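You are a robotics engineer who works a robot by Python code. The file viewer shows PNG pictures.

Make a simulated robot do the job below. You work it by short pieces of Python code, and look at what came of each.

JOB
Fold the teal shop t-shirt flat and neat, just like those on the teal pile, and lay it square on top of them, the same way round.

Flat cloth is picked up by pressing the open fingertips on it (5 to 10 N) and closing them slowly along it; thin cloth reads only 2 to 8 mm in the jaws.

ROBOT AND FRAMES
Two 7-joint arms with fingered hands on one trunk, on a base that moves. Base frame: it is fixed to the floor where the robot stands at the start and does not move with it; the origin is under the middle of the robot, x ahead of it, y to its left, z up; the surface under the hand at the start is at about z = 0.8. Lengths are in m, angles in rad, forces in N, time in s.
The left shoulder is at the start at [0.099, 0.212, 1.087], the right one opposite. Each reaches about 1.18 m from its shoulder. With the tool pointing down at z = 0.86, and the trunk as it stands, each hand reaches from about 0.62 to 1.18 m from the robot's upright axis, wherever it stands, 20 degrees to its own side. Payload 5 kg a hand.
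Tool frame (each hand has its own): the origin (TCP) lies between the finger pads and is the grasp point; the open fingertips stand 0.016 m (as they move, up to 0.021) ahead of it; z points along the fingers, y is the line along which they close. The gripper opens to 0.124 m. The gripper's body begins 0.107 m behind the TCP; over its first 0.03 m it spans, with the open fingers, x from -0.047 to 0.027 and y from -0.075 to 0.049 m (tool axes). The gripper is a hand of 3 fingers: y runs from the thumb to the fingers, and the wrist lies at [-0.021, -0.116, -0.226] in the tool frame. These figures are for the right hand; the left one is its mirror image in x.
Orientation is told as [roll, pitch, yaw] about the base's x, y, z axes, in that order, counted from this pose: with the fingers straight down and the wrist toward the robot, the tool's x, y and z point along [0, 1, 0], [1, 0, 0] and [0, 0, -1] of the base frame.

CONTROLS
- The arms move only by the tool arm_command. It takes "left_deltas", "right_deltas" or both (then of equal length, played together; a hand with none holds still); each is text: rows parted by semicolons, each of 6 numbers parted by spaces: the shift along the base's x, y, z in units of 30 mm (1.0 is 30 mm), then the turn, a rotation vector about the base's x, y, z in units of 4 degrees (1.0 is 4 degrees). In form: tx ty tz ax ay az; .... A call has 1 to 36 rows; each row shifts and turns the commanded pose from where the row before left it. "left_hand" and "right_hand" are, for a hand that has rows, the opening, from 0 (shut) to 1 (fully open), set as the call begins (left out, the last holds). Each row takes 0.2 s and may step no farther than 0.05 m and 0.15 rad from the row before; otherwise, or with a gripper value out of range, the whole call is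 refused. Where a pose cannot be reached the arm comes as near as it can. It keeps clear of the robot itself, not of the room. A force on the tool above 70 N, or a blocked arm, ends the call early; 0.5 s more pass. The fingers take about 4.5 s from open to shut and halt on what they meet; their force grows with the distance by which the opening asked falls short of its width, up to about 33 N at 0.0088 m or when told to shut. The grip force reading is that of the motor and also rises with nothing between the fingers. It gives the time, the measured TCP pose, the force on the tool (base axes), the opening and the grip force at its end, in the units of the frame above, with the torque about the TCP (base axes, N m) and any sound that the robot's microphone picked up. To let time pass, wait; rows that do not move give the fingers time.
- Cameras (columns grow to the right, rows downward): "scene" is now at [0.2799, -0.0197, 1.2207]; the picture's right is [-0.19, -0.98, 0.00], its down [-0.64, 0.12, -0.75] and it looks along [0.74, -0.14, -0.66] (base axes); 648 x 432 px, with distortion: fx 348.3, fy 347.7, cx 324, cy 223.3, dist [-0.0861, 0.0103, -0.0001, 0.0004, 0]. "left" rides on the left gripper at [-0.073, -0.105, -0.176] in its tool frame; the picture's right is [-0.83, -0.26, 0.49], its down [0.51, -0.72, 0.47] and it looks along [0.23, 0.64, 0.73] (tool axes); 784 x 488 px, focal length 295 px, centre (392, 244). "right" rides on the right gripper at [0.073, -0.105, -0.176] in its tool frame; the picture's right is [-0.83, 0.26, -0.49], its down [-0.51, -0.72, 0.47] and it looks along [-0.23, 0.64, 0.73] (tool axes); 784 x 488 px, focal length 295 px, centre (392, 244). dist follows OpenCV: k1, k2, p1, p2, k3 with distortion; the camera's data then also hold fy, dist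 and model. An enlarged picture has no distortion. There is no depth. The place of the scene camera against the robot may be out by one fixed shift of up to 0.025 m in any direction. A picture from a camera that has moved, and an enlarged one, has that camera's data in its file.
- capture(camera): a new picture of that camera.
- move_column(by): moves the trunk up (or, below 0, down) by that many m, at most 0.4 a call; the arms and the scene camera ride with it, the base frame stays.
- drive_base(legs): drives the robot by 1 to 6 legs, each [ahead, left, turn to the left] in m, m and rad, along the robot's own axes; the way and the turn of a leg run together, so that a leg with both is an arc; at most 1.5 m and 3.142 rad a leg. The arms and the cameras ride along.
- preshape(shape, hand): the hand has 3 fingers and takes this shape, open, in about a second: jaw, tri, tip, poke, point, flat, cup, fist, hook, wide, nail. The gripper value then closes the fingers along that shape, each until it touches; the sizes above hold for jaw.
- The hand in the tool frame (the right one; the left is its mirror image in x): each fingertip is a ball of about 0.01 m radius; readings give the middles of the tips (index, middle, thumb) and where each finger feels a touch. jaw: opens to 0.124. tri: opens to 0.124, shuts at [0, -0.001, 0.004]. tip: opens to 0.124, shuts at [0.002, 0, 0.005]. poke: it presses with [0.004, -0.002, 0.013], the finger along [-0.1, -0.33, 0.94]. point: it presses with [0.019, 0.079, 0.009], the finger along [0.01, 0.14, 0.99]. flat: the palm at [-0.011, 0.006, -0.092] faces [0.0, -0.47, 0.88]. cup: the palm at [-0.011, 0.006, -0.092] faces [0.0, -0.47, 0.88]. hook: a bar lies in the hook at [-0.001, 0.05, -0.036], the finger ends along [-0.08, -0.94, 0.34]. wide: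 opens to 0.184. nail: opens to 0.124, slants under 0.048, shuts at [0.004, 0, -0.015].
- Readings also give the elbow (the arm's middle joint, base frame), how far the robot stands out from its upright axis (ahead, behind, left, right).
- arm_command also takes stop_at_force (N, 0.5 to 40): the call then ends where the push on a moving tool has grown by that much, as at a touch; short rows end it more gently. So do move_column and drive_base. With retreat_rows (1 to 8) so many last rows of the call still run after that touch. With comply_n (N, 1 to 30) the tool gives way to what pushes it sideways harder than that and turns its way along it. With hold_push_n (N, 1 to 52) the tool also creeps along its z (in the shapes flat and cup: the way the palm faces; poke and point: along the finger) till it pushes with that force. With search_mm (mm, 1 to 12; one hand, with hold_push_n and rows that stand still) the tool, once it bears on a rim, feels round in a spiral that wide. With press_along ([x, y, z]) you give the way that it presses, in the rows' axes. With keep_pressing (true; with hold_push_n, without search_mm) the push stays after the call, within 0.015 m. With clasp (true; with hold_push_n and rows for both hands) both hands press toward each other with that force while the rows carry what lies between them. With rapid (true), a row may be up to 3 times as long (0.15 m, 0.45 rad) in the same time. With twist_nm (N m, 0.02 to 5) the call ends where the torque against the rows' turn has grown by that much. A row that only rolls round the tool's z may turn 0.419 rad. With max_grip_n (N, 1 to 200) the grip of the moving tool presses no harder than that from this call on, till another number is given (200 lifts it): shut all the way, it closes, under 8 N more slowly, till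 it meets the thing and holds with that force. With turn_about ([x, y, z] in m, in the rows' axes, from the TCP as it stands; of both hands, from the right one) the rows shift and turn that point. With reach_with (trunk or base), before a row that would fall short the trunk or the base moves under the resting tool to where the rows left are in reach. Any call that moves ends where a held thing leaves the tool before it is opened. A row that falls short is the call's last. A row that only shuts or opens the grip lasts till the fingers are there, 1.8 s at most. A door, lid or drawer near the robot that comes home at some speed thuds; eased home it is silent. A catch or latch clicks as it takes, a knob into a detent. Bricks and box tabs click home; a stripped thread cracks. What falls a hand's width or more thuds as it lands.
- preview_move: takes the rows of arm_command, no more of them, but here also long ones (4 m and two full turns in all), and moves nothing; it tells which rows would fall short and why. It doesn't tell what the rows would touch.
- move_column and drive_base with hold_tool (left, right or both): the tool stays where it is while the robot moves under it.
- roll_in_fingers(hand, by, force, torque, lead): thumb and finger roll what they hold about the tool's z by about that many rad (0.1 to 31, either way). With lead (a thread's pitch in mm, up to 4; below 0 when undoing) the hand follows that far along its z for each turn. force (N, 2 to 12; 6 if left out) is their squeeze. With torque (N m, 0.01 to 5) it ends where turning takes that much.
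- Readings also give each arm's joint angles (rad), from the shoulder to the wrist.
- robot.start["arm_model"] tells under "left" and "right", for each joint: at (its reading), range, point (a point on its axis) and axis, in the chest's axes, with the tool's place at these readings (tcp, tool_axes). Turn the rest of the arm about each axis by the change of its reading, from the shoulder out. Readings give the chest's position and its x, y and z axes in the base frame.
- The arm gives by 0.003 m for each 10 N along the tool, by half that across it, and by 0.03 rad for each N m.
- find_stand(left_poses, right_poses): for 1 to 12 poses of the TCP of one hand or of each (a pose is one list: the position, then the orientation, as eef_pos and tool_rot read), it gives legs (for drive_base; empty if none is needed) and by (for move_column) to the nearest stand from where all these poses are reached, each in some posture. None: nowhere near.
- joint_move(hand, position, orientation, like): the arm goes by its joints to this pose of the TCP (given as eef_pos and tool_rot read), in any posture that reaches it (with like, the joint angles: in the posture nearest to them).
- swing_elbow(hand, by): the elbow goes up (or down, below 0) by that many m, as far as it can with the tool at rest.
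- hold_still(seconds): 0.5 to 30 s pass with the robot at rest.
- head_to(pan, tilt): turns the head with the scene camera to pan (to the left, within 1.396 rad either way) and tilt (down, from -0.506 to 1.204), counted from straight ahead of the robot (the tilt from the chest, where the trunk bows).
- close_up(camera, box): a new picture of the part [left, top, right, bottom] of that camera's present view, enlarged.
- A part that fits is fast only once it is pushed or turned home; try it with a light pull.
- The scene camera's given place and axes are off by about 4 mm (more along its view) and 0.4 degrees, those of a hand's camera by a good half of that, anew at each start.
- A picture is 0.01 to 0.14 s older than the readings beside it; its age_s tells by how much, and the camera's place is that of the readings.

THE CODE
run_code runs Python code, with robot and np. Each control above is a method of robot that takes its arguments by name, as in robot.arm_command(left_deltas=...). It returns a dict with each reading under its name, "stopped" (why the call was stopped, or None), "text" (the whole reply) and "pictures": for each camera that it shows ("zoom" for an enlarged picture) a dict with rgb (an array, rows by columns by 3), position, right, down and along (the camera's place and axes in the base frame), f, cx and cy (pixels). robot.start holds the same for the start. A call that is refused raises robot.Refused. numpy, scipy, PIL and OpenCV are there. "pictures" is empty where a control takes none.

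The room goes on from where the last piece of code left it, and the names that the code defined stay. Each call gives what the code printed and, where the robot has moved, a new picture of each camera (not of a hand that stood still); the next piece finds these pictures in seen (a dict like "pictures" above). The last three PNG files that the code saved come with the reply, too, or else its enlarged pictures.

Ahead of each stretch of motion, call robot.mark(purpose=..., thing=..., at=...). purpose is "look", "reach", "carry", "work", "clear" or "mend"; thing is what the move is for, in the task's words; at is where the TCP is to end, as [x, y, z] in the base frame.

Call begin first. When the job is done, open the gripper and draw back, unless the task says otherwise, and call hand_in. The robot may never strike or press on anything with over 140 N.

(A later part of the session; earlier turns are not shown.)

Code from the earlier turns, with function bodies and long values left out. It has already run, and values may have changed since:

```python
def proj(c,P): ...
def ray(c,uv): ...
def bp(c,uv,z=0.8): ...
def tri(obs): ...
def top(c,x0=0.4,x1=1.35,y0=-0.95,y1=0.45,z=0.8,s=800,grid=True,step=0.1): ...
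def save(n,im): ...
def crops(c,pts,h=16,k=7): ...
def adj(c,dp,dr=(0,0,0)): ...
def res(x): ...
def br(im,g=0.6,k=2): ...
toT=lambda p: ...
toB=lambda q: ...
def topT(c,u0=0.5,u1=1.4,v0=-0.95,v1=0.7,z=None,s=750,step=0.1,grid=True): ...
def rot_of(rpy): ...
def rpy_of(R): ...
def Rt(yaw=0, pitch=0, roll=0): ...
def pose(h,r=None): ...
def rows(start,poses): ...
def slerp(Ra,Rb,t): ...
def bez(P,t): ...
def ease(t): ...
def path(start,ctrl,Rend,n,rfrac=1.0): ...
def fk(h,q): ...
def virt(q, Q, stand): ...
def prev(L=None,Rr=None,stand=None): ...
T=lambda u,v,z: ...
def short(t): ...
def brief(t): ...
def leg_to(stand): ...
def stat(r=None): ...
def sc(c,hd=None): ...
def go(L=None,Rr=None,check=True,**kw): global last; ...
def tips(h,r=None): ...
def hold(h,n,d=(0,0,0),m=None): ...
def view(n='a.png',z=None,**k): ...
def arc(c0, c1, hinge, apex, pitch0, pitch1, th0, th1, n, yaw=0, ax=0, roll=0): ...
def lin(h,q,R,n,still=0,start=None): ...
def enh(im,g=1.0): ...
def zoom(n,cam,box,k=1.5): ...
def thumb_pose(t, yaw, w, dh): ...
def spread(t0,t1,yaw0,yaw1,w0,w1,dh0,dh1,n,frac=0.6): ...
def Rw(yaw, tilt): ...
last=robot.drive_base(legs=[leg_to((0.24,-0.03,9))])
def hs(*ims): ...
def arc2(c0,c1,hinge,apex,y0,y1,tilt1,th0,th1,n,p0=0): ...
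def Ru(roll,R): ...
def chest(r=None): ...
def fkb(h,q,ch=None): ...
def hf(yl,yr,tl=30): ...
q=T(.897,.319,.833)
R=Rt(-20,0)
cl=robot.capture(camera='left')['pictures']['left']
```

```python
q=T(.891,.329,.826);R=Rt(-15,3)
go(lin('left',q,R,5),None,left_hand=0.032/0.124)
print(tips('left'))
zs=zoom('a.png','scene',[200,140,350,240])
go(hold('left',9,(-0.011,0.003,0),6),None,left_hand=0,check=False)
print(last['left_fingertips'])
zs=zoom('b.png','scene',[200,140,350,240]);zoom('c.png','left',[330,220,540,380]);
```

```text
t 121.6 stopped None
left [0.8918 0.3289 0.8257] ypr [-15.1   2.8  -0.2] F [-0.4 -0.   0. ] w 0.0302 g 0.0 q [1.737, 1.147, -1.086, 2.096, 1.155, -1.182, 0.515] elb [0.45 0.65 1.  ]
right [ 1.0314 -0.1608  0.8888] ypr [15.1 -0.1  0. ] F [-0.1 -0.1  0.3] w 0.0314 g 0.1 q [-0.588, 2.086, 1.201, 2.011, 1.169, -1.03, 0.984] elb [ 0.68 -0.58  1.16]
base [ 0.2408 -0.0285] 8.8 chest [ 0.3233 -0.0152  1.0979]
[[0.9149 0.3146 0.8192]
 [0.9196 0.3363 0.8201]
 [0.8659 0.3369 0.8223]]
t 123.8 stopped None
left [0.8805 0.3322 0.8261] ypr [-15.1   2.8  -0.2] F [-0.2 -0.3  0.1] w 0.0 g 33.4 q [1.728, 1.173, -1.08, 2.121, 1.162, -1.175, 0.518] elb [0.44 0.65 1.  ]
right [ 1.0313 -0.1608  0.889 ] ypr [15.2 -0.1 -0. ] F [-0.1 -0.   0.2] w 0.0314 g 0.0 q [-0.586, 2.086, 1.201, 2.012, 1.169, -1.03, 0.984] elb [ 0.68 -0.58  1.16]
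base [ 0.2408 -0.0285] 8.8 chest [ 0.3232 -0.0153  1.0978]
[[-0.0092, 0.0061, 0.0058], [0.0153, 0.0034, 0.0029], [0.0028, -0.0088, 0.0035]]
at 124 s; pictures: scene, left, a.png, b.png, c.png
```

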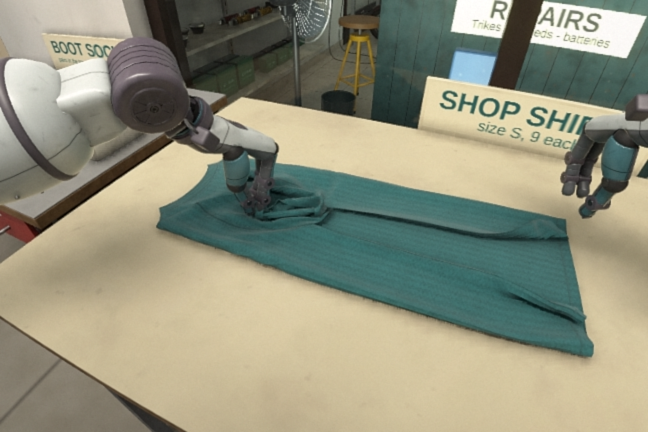

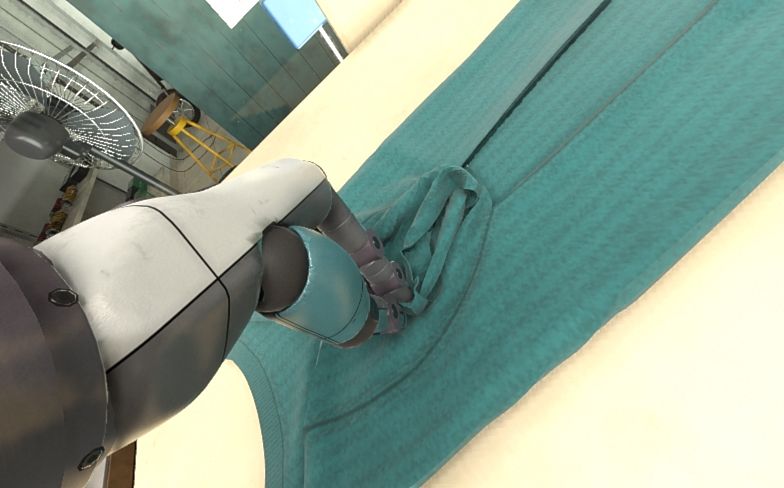

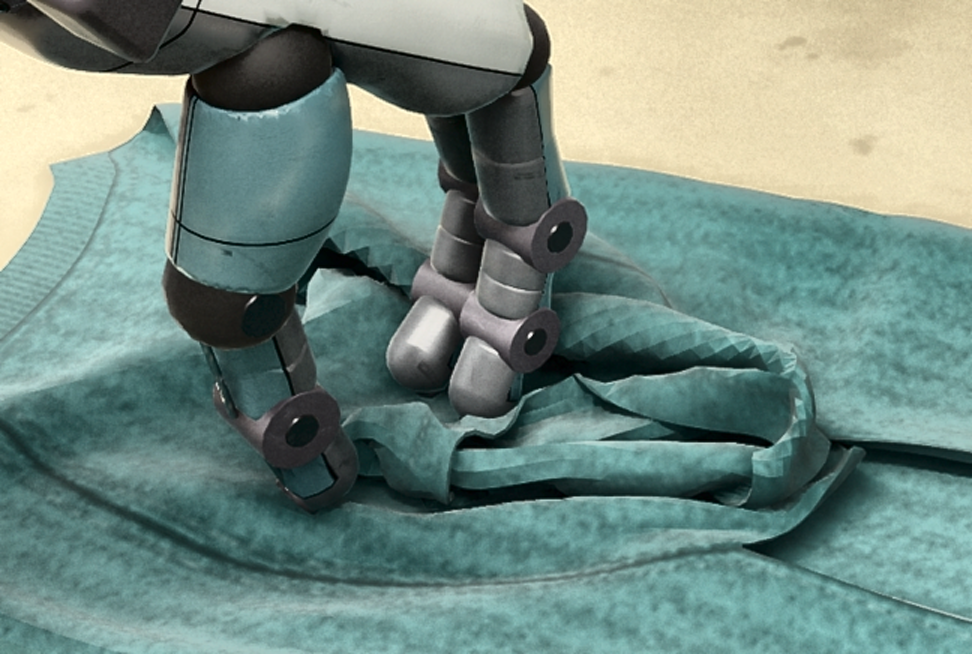

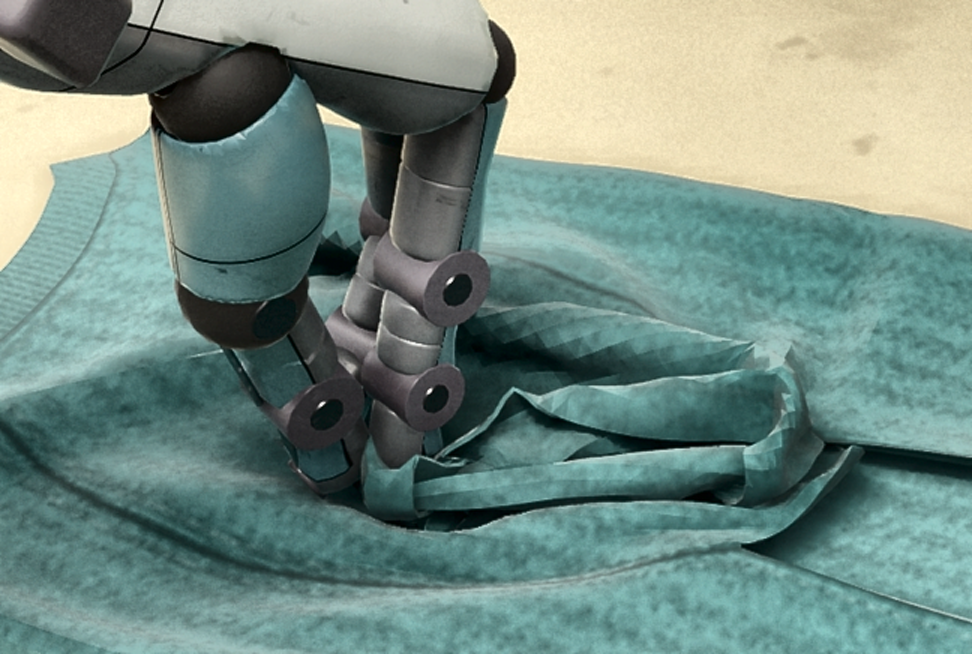

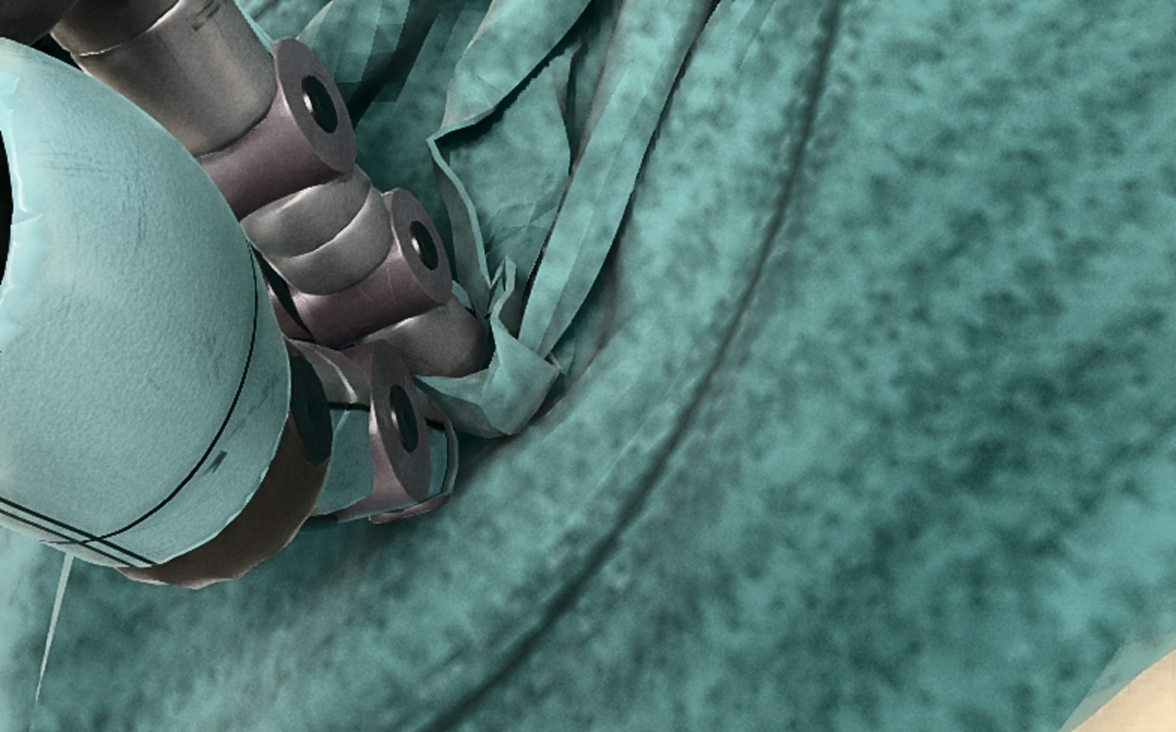

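```python
robot.mark(purpose='mend',thing='far sleeve of the teal t-shirt',at=list(T(1.125,.342,.97)))
P=path(pose('left'),[T(.90,.333,.92),T(1.02,.337,1.0),T(1.125,.342,.97)],Ru(-10,Rt(5)),15)
go(P[:5],None)
zs=zoom('a.png','scene',[170,90,380,250]);
```

```text
t 125.3 stopped None
left [0.9217 0.3331 0.9027] ypr [-9.2  2.1 -2.6] F [-0.4 -0.1 -0.2] w 0.0 g 32.9 q [1.845, 1.096, -1.033, 2.028, 1.227, -1.297, 0.585] elb [0.48 0.64 1.02]
right [ 1.0314 -0.1609  0.8888] ypr [15.2 -0.1 -0. ] F [-0.2 -0.3  0. ] w 0.0314 g 0.1 q [-0.588, 2.086, 1.201, 2.011, 1.169, -1.03, 0.984] elb [ 0.68 -0.58  1.16]
base [ 0.2408 -0.0285] 8.8 chest [ 0.3233 -0.0154  1.0982]
at 126 s; pictures: scene, left, a.png
```

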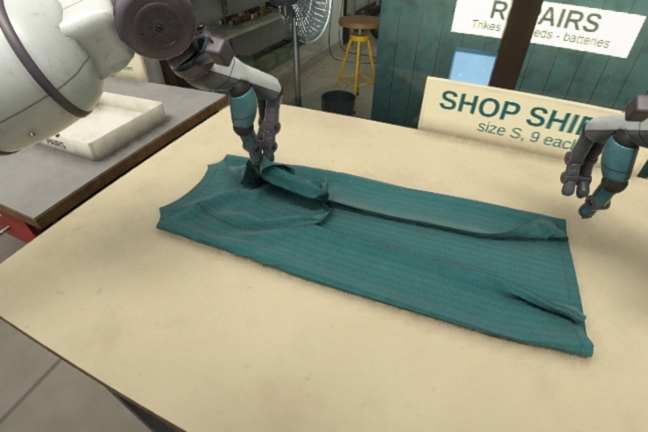

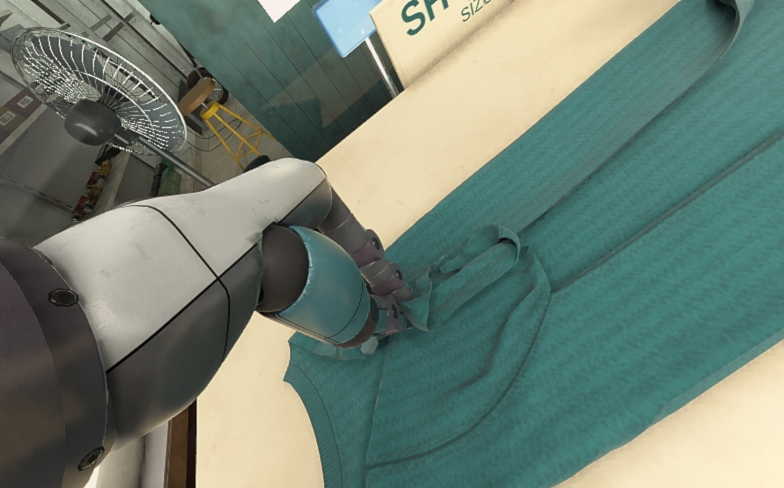

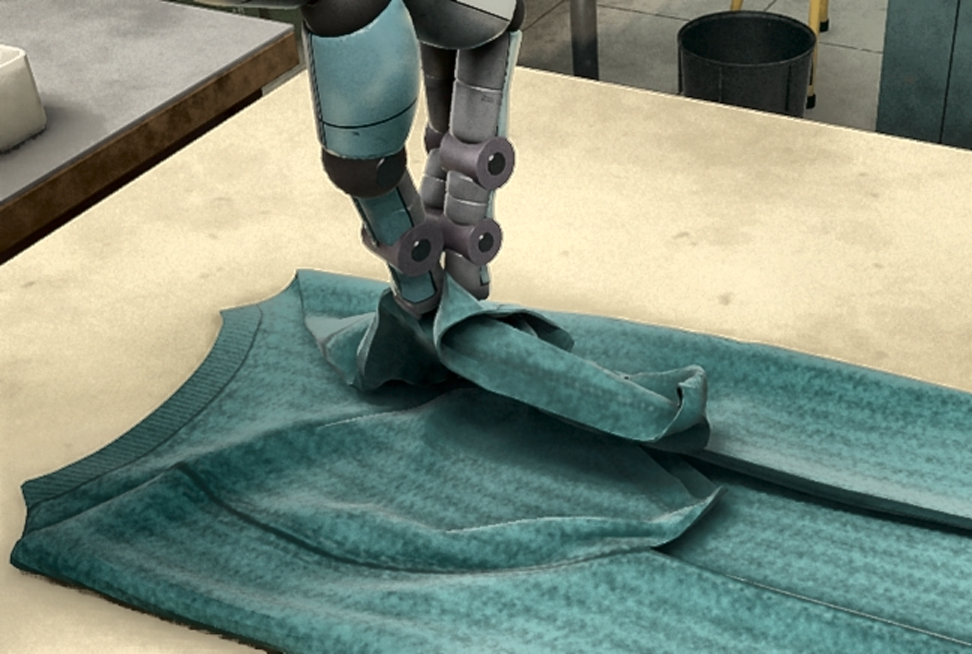

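```python
go(path(pose('left'),[T(.96,.335,.97),T(1.05,.34,1.005),T(1.13,.344,.98)],Ru(-10,Rt(8)),10),None)
zs=zoom('a.png','scene',[200,50,420,220]);view('b.png',z=0.8);zl=zoom('c.png','left',[340,220,600,420]);
```

```text
t 129.1 stopped None
left [1.1302 0.3453 0.9804] ypr [ 7.9  1.2 -9.9] F [-0.7 -1.  -0.7] w 0.0 g 32.8 q [2.026, 0.733, -1.037, 1.438, 1.14, -1.36, 0.654] elb [0.63 0.55 1.04]
right [ 1.0314 -0.1607  0.889 ] ypr [15.2 -0.1 -0.1] F [0.  0.  0.1] w 0.0314 g 0.1 q [-0.588, 2.086, 1.201, 2.011, 1.168, -1.028, 0.986] elb [ 0.68 -0.58  1.17]
base [ 0.2408 -0.0285] 8.8 chest [ 0.3234 -0.0155  1.0988]
at 130 s; pictures: scene, left, a.png, b.png, c.png
```

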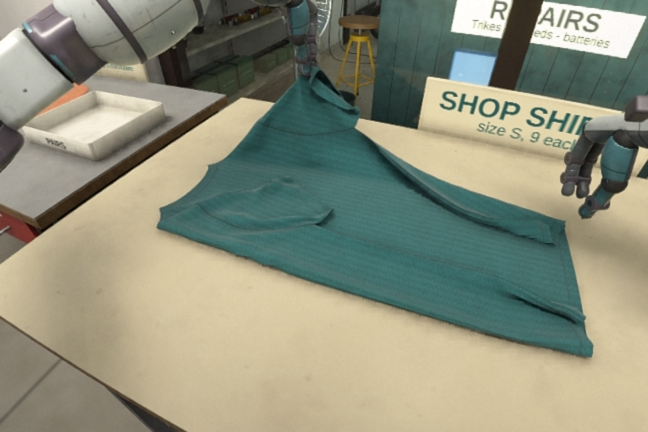

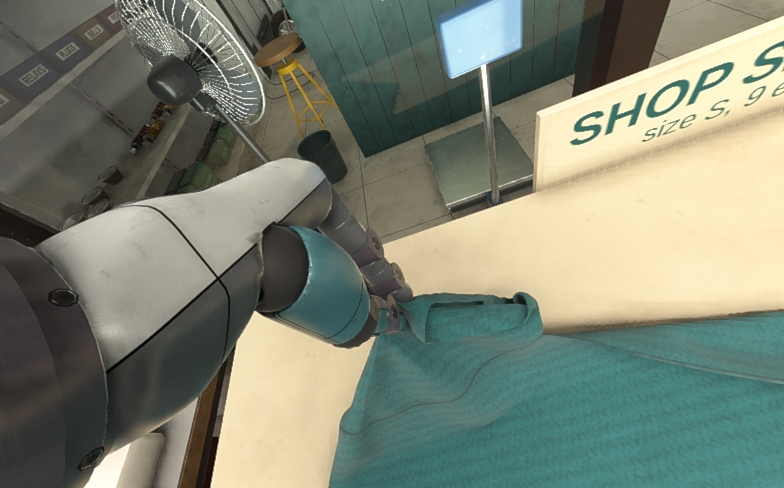

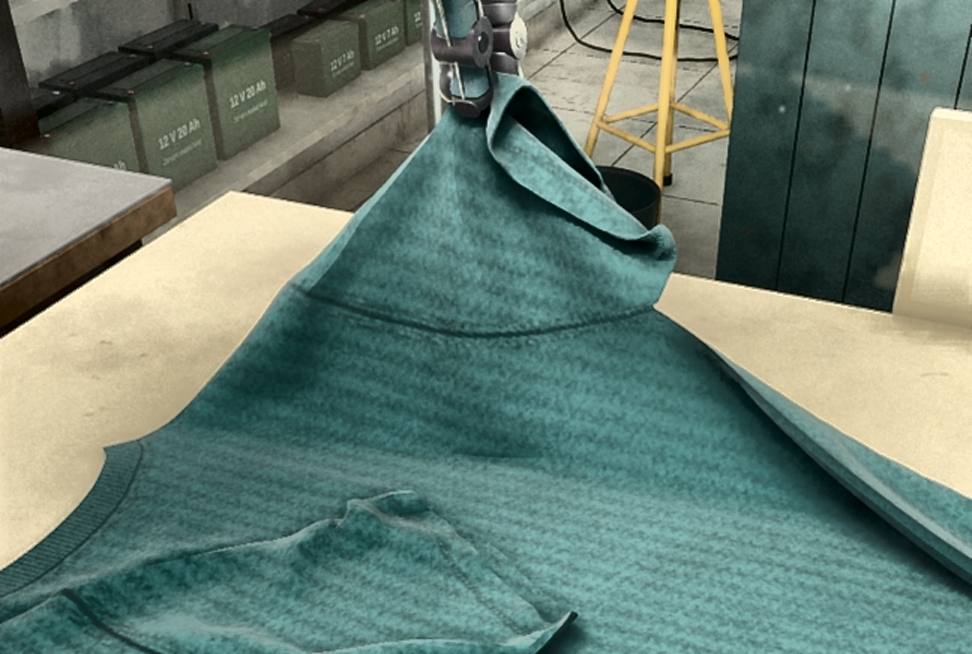

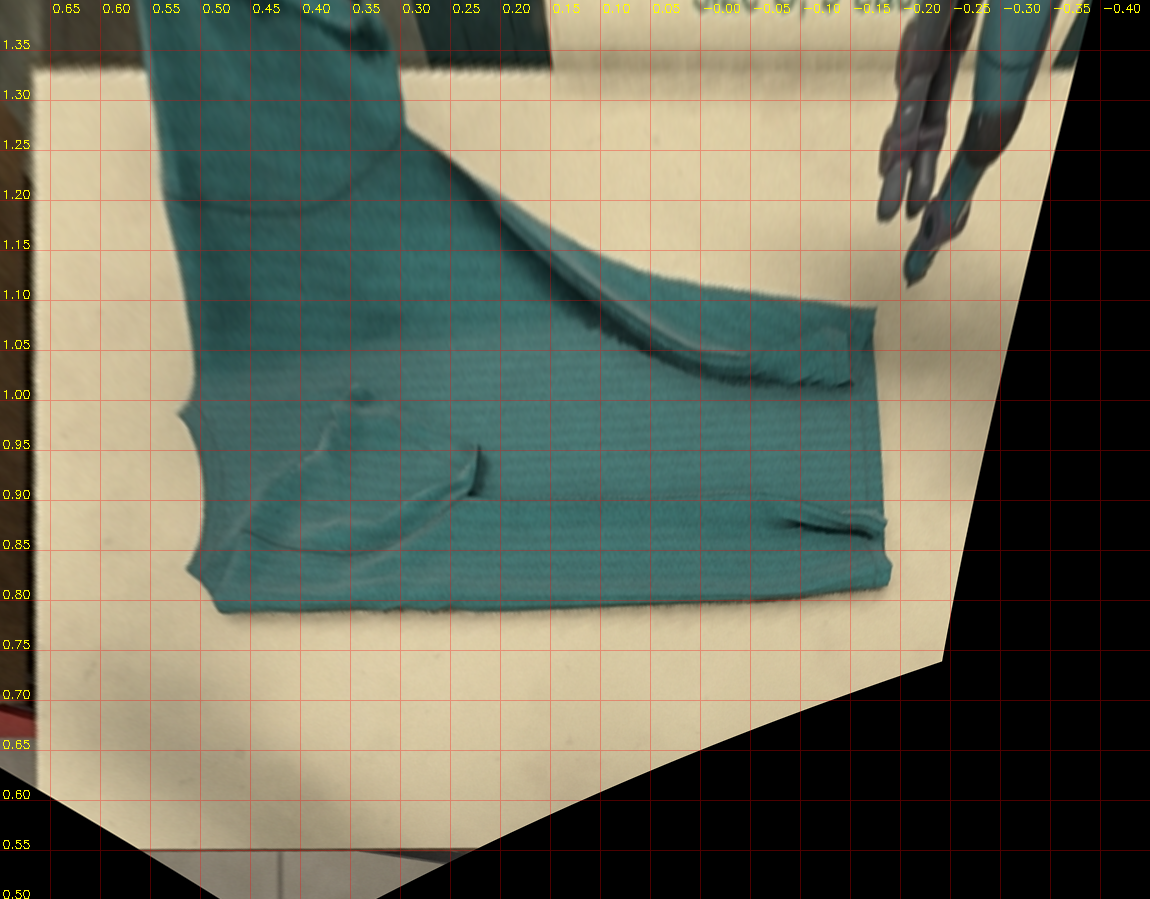

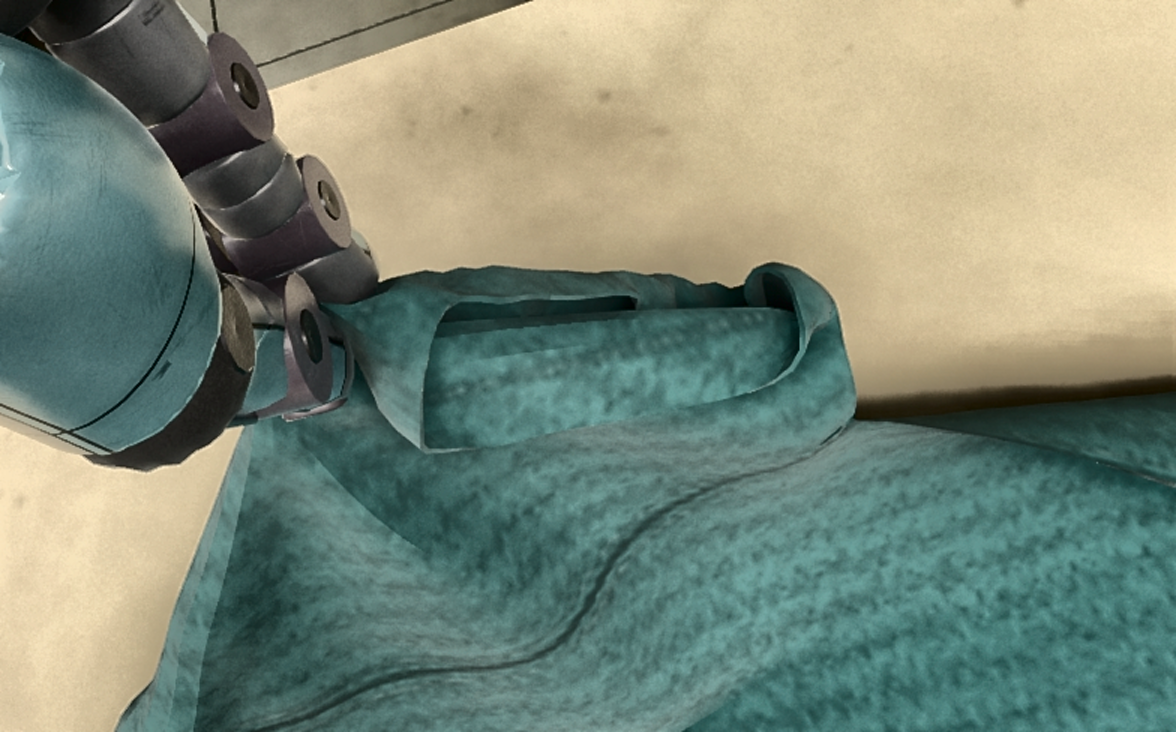

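```python
robot.mark(purpose='work',thing='lay the far sleeve of the teal t-shirt over',at=list(T(.9,.333,.84)))
P=[]
p0,Ra=pose('left');Re=Rw(-17,-25)
for i in range(1,15):
    s=ease(i/14);th=np.radians(68+(163-68)*s);r=0.19+(0.162-0.19)*min(1,s*2.2)
    P.append((T(1.058+r*np.cos(th),0.345-0.010*s,0.805+r*np.sin(th)),slerp(Ra,Re,s)))
print(toT(P[0][0]),toT(P[-1][0]))
go(P,None)
zs=zoom('a.png','scene',[170,110,380,250]);view('b.png',z=0.8);zl=zoom('c.png','left',[340,160,600,400]);
```

```text
[1.1156 0.3446 0.9833] [0.9031 0.335  0.8524]
t 132.9 stopped None
left [0.9028 0.334  0.852 ] ypr [-18.9 -24.    7.6] F [-0.7 -0.4 -0.3] w 0.0 g 33.2 q [1.539, 1.314, -1.028, 2.267, 0.641, -0.737, 0.744] elb [0.37 0.67 1.01]
right [ 1.0314 -0.1609  0.889 ] ypr [15.2 -0.1 -0. ] F [-0.2 -0.2  0.1] w 0.0314 g 0.0 q [-0.588, 2.086, 1.201, 2.011, 1.169, -1.03, 0.984] elb [ 0.68 -0.58  1.17]
base [ 0.2408 -0.0285] 8.8 chest [ 0.3234 -0.0156  1.0983]
at 133 s; pictures: scene, left, a.png, b.png, c.png
```

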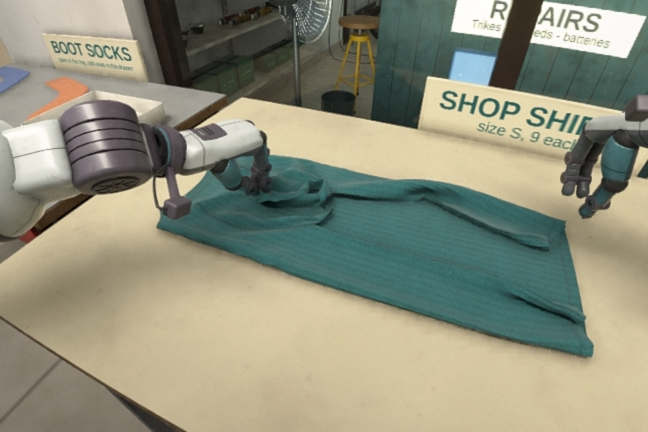

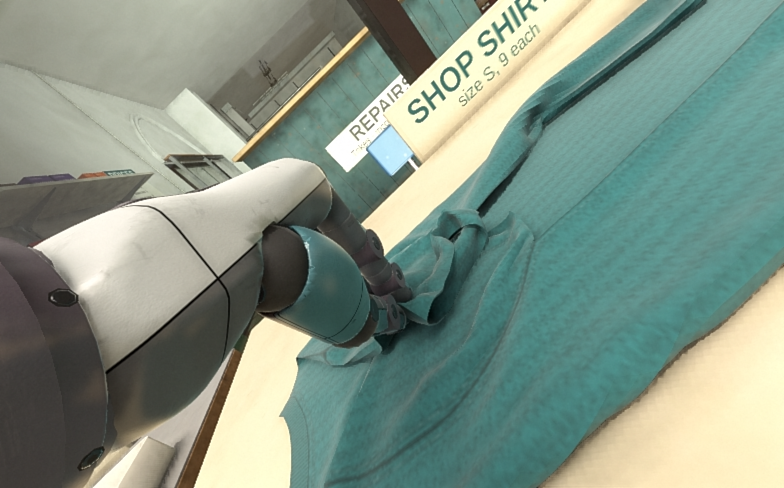

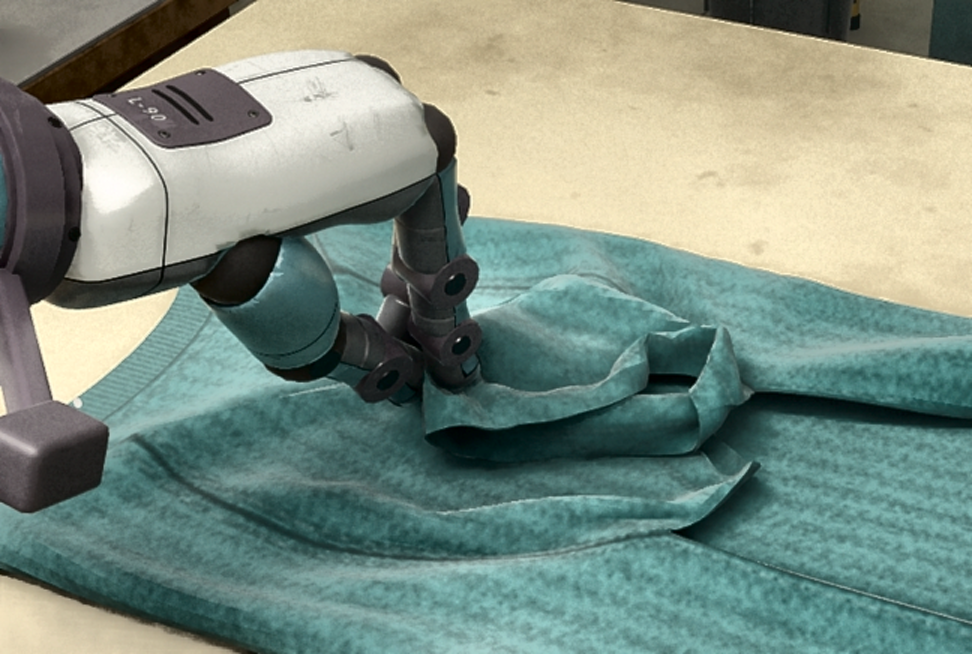

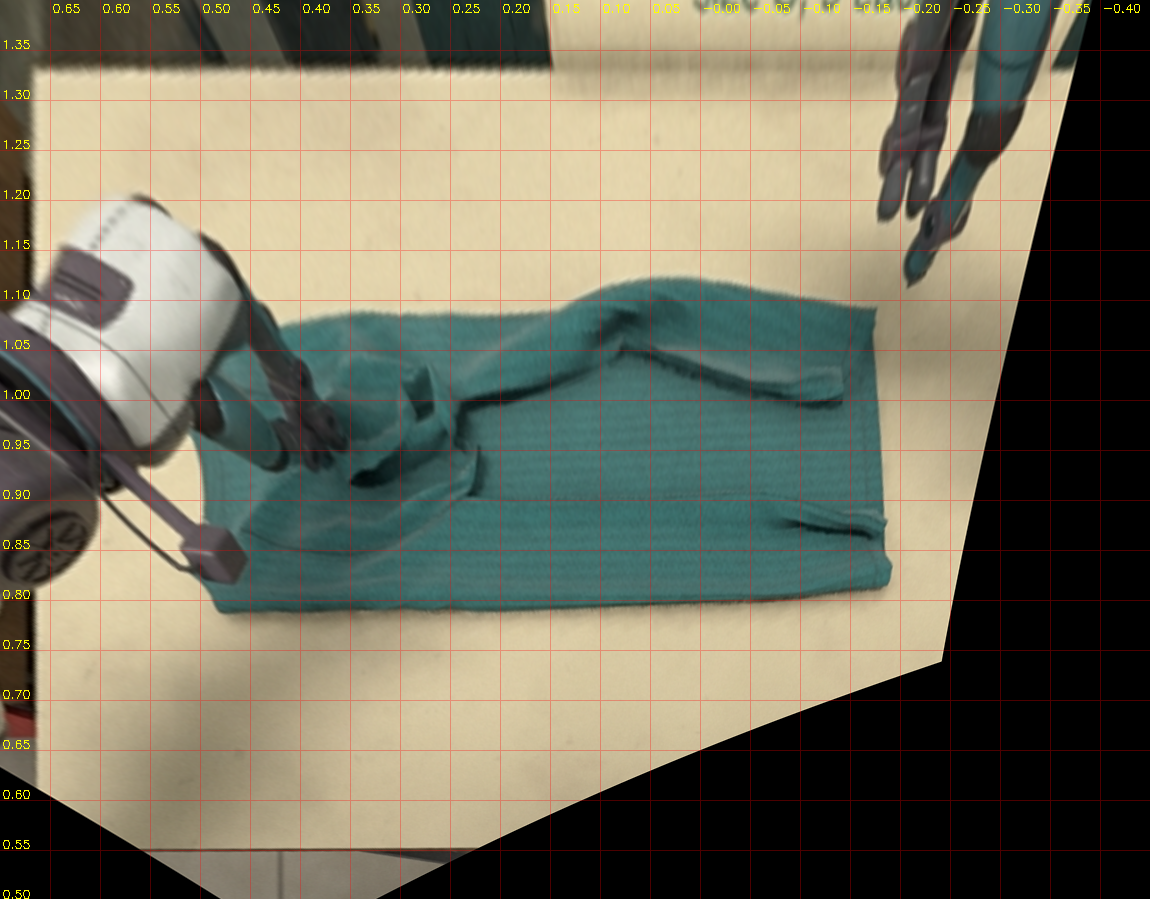

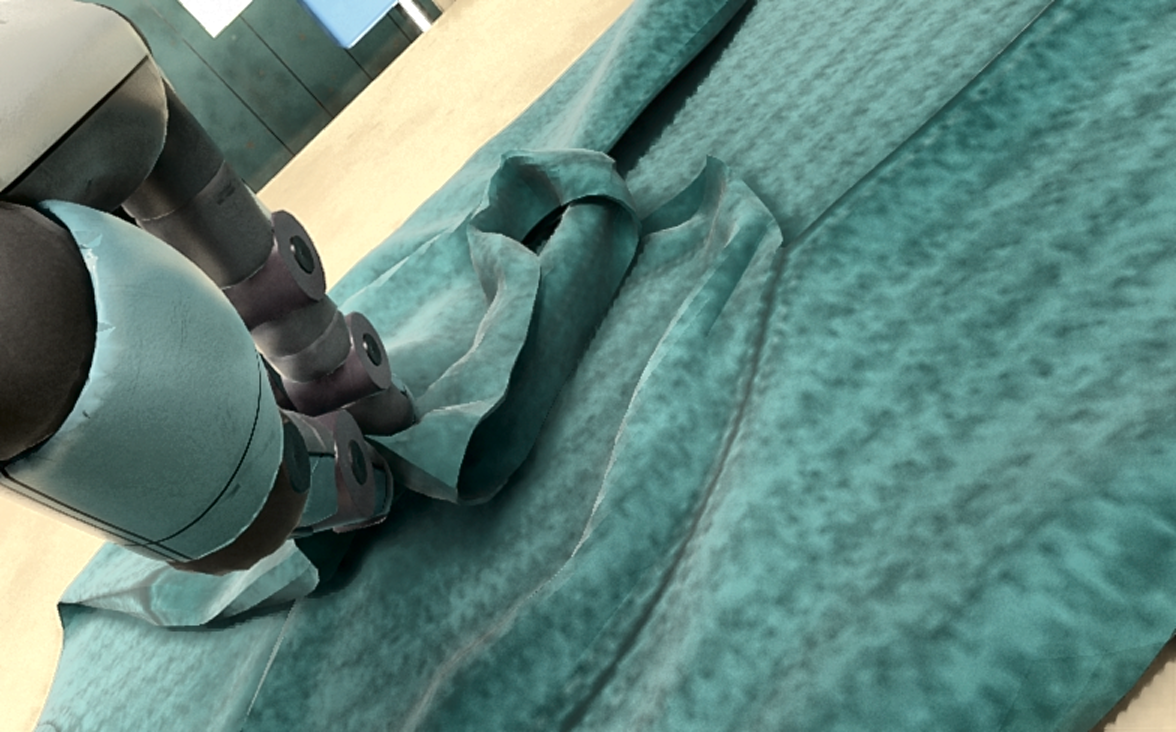

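```python
zr=zoom('a.png','right',[140,220,410,400]);zs2=zoom('b.png','scene',[472,195,580,267],2)
cr=robot.capture(camera='right')['pictures']['right']
save('c.png',enh(topT(cr,0.9,1.14,-0.22,0.14,0.815,3000,0.02)))
```

```text
at 133 s; pictures: a.png, b.png, c.png
```

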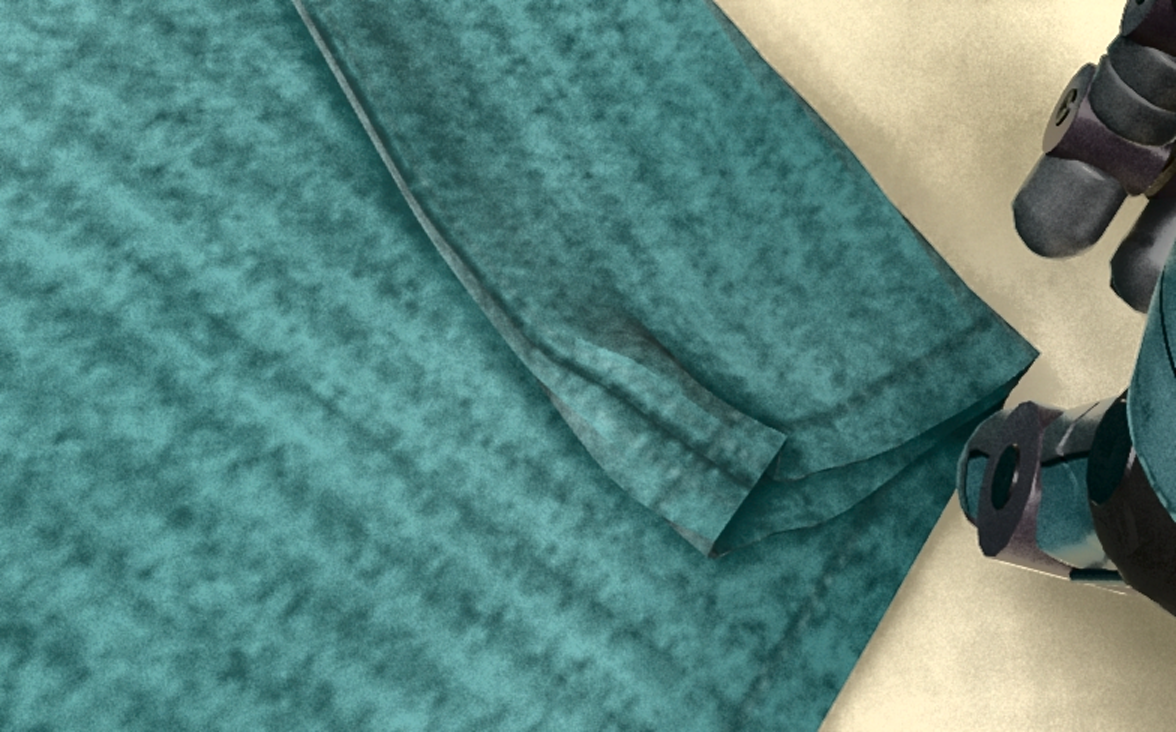

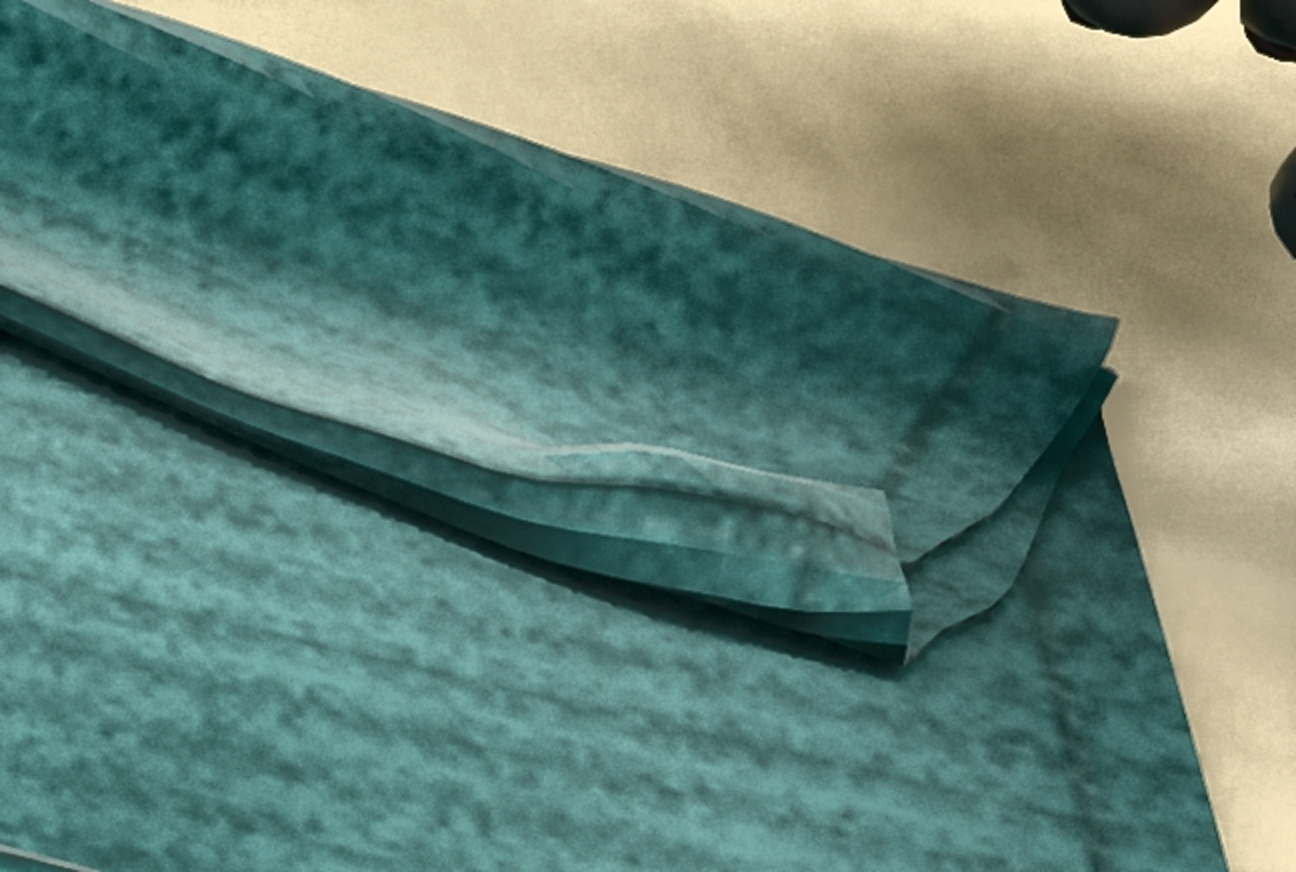

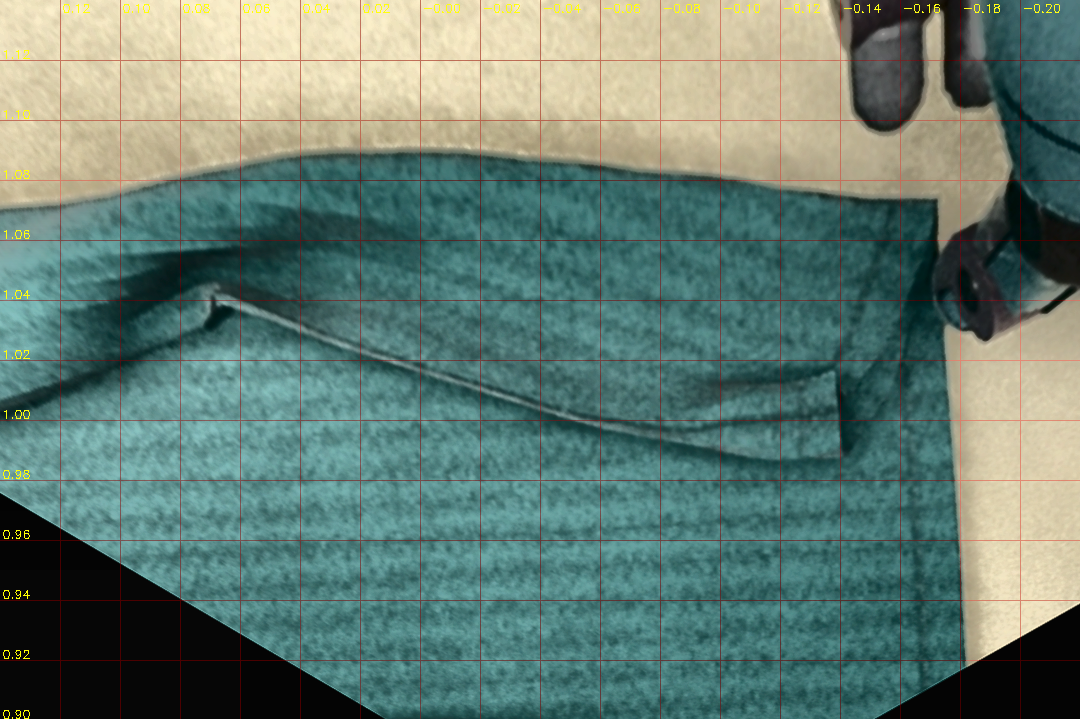

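```python
for nm,a,b in [('roll far',(786,435),(885,491)),('roll low',(710,556),(906,662))]:
    p,e=tri([(zr,np.array(a)/1.5),(zs2,np.array(b)/2)]);print(nm,toT(p),np.round(e,4))
q=T(1.001,-.119,.8195);R=Rt(5,-3)
robot.mark(purpose='mend',thing='far hem corner of the teal t-shirt',at=list(q))
go(None,path(pose('right'),[T(1.005,-.125,.88),q+[0,0,.035],q],R,8))
print(tips('right'))
zoom('a.png','scene',[460,170,610,270])
go(None,hold('right',9,(-0.006,0,0),6),right_hand=0,check=False)
zoom('b.png','scene',[460,170,610,270]);
```

```text
roll far [ 1.0183 -0.1374  0.8113] [0.0012 0.0012]
roll low [ 0.9922 -0.1421  0.8026] [0.001 0.001]
t 135.1 stopped None
left [0.9025 0.3342 0.8522] ypr [-18.8 -24.    7.6] F [-0.5 -0.1 -0.5] w 0.0 g 33.3 q [1.532, 1.312, -1.031, 2.264, 0.632, -0.731, 0.745] elb [0.37 0.67 1.01]
right [ 1.0002 -0.1181  0.8195] ypr [ 5.1 -2.6 -0.2] F [-0.2  0.   0.3] w 0.0314 g 0.2 q [-0.71, 2.171, 1.171, 2.119, 0.867, -1.14, 1.428] elb [ 0.72 -0.55  1.15]
base [ 0.2408 -0.0285] 8.8 chest [ 0.3223 -0.0155  1.1025]
[[ 1.0243 -0.108   0.8156]
 [ 1.0264 -0.131   0.8156]
 [ 0.9752 -0.1195  0.8152]]
t 138.6 stopped None
left [0.9025 0.3342 0.8522] ypr [-18.8 -24.    7.6] F [-0.8  0.  -0.7] w 0.0 g 33.1 q [1.532, 1.312, -1.031, 2.264, 0.634, -0.731, 0.745] elb [0.37 0.67 1.01]
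right [ 0.9959 -0.1189  0.8201] ypr [ 5.1 -2.6 -0.2] F [0.3 0.  0.8] w 0.0 g 32.8 q [-0.709, 2.166, 1.169, 2.131, 0.866, -1.145, 1.431] elb [ 0.72 -0.55  1.15]
base [ 0.2408 -0.0285] 8.8 chest [ 0.3223 -0.0156  1.1024]
at 139 s; pictures: scene, right, a.png, b.png
```

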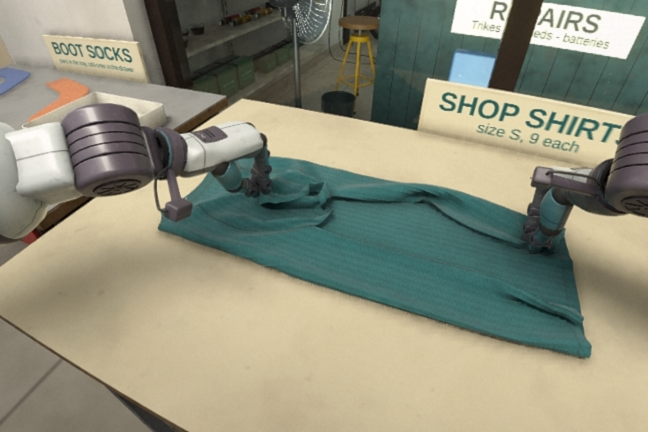

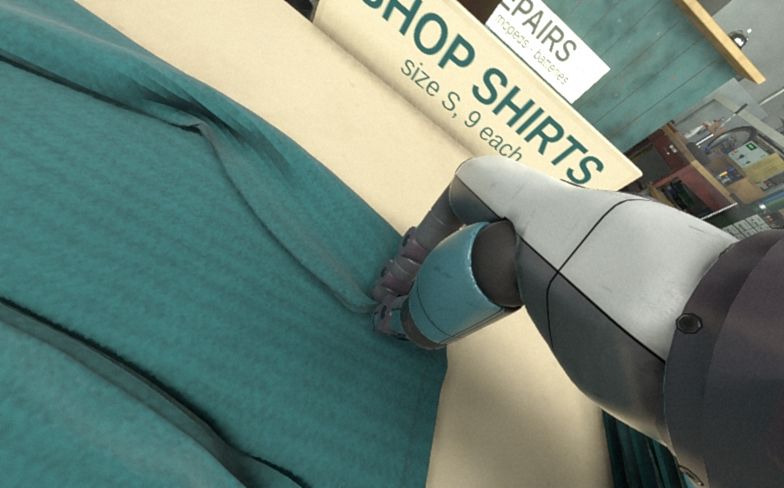

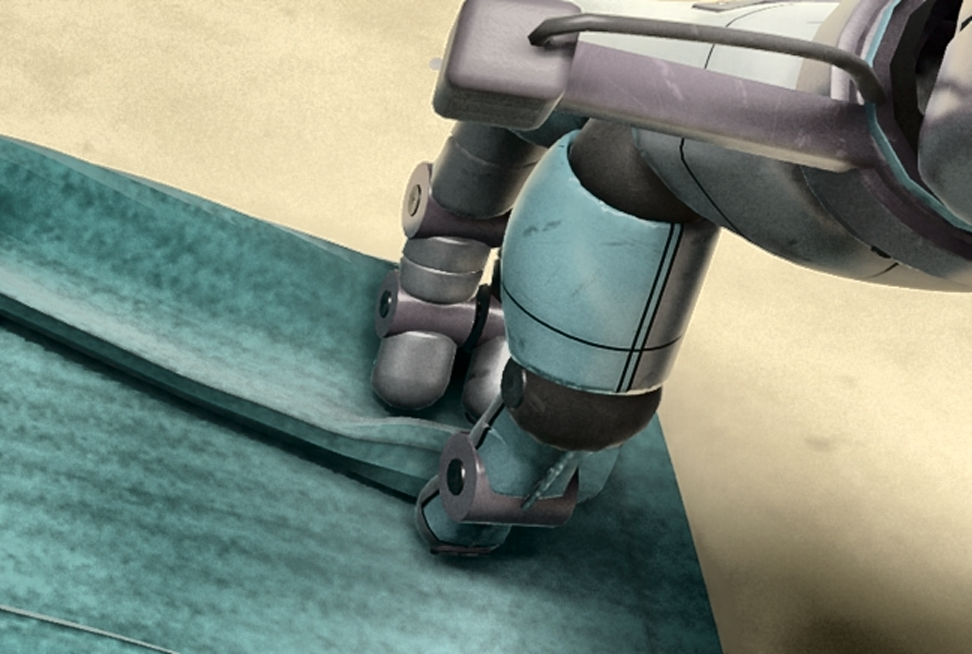

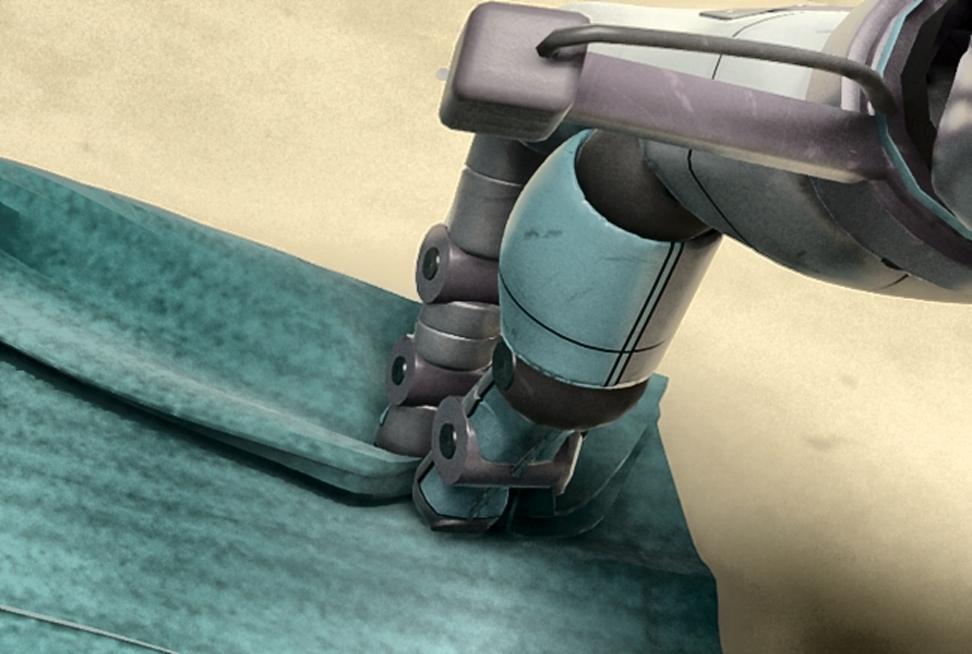

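```python
robot.mark(purpose='mend',thing='far side of the teal t-shirt',at=list(T(1.003,-.16,.829)))
L=path(pose('left'),[T(.895,.336,.848),T(.888,.337,.838)],Rw(-17,-28),8)
Rr=path(pose('right'),[T(.998,-.125,.838),T(1.002,-.15,.836),T(1.003,-.161,.829)],Rw(5,-20),8)
go(L,Rr)
zs=zoom('a.png','scene',[170,110,380,250]);view('b.png',z=0.8);zoom('c.png','scene',[380,150,620,310]);
```

```text
t 141.6 stopped None
left [0.8877 0.3368 0.838 ] ypr [-18.8 -26.4   8.4] F [-0.9  0.  -0.3] w 0.0 g 33.3 q [1.45, 1.351, -1.019, 2.299, 0.482, -0.681, 0.852] elb [0.35 0.67 1.01]
right [ 1.0026 -0.1608  0.8291] ypr [  5.5 -20.2  -1.7] F [-0.1  0.7 -0.1] w 0.0 g 32.7 q [-0.754, 2.035, 1.124, 2.264, 0.403, -1.152, 1.593] elb [ 0.67 -0.59  1.12]
base [ 0.2408 -0.0285] 8.8 chest [ 0.3224 -0.0155  1.1024]
at 143 s; pictures: scene, right, left, a.png, b.png, c.png
```

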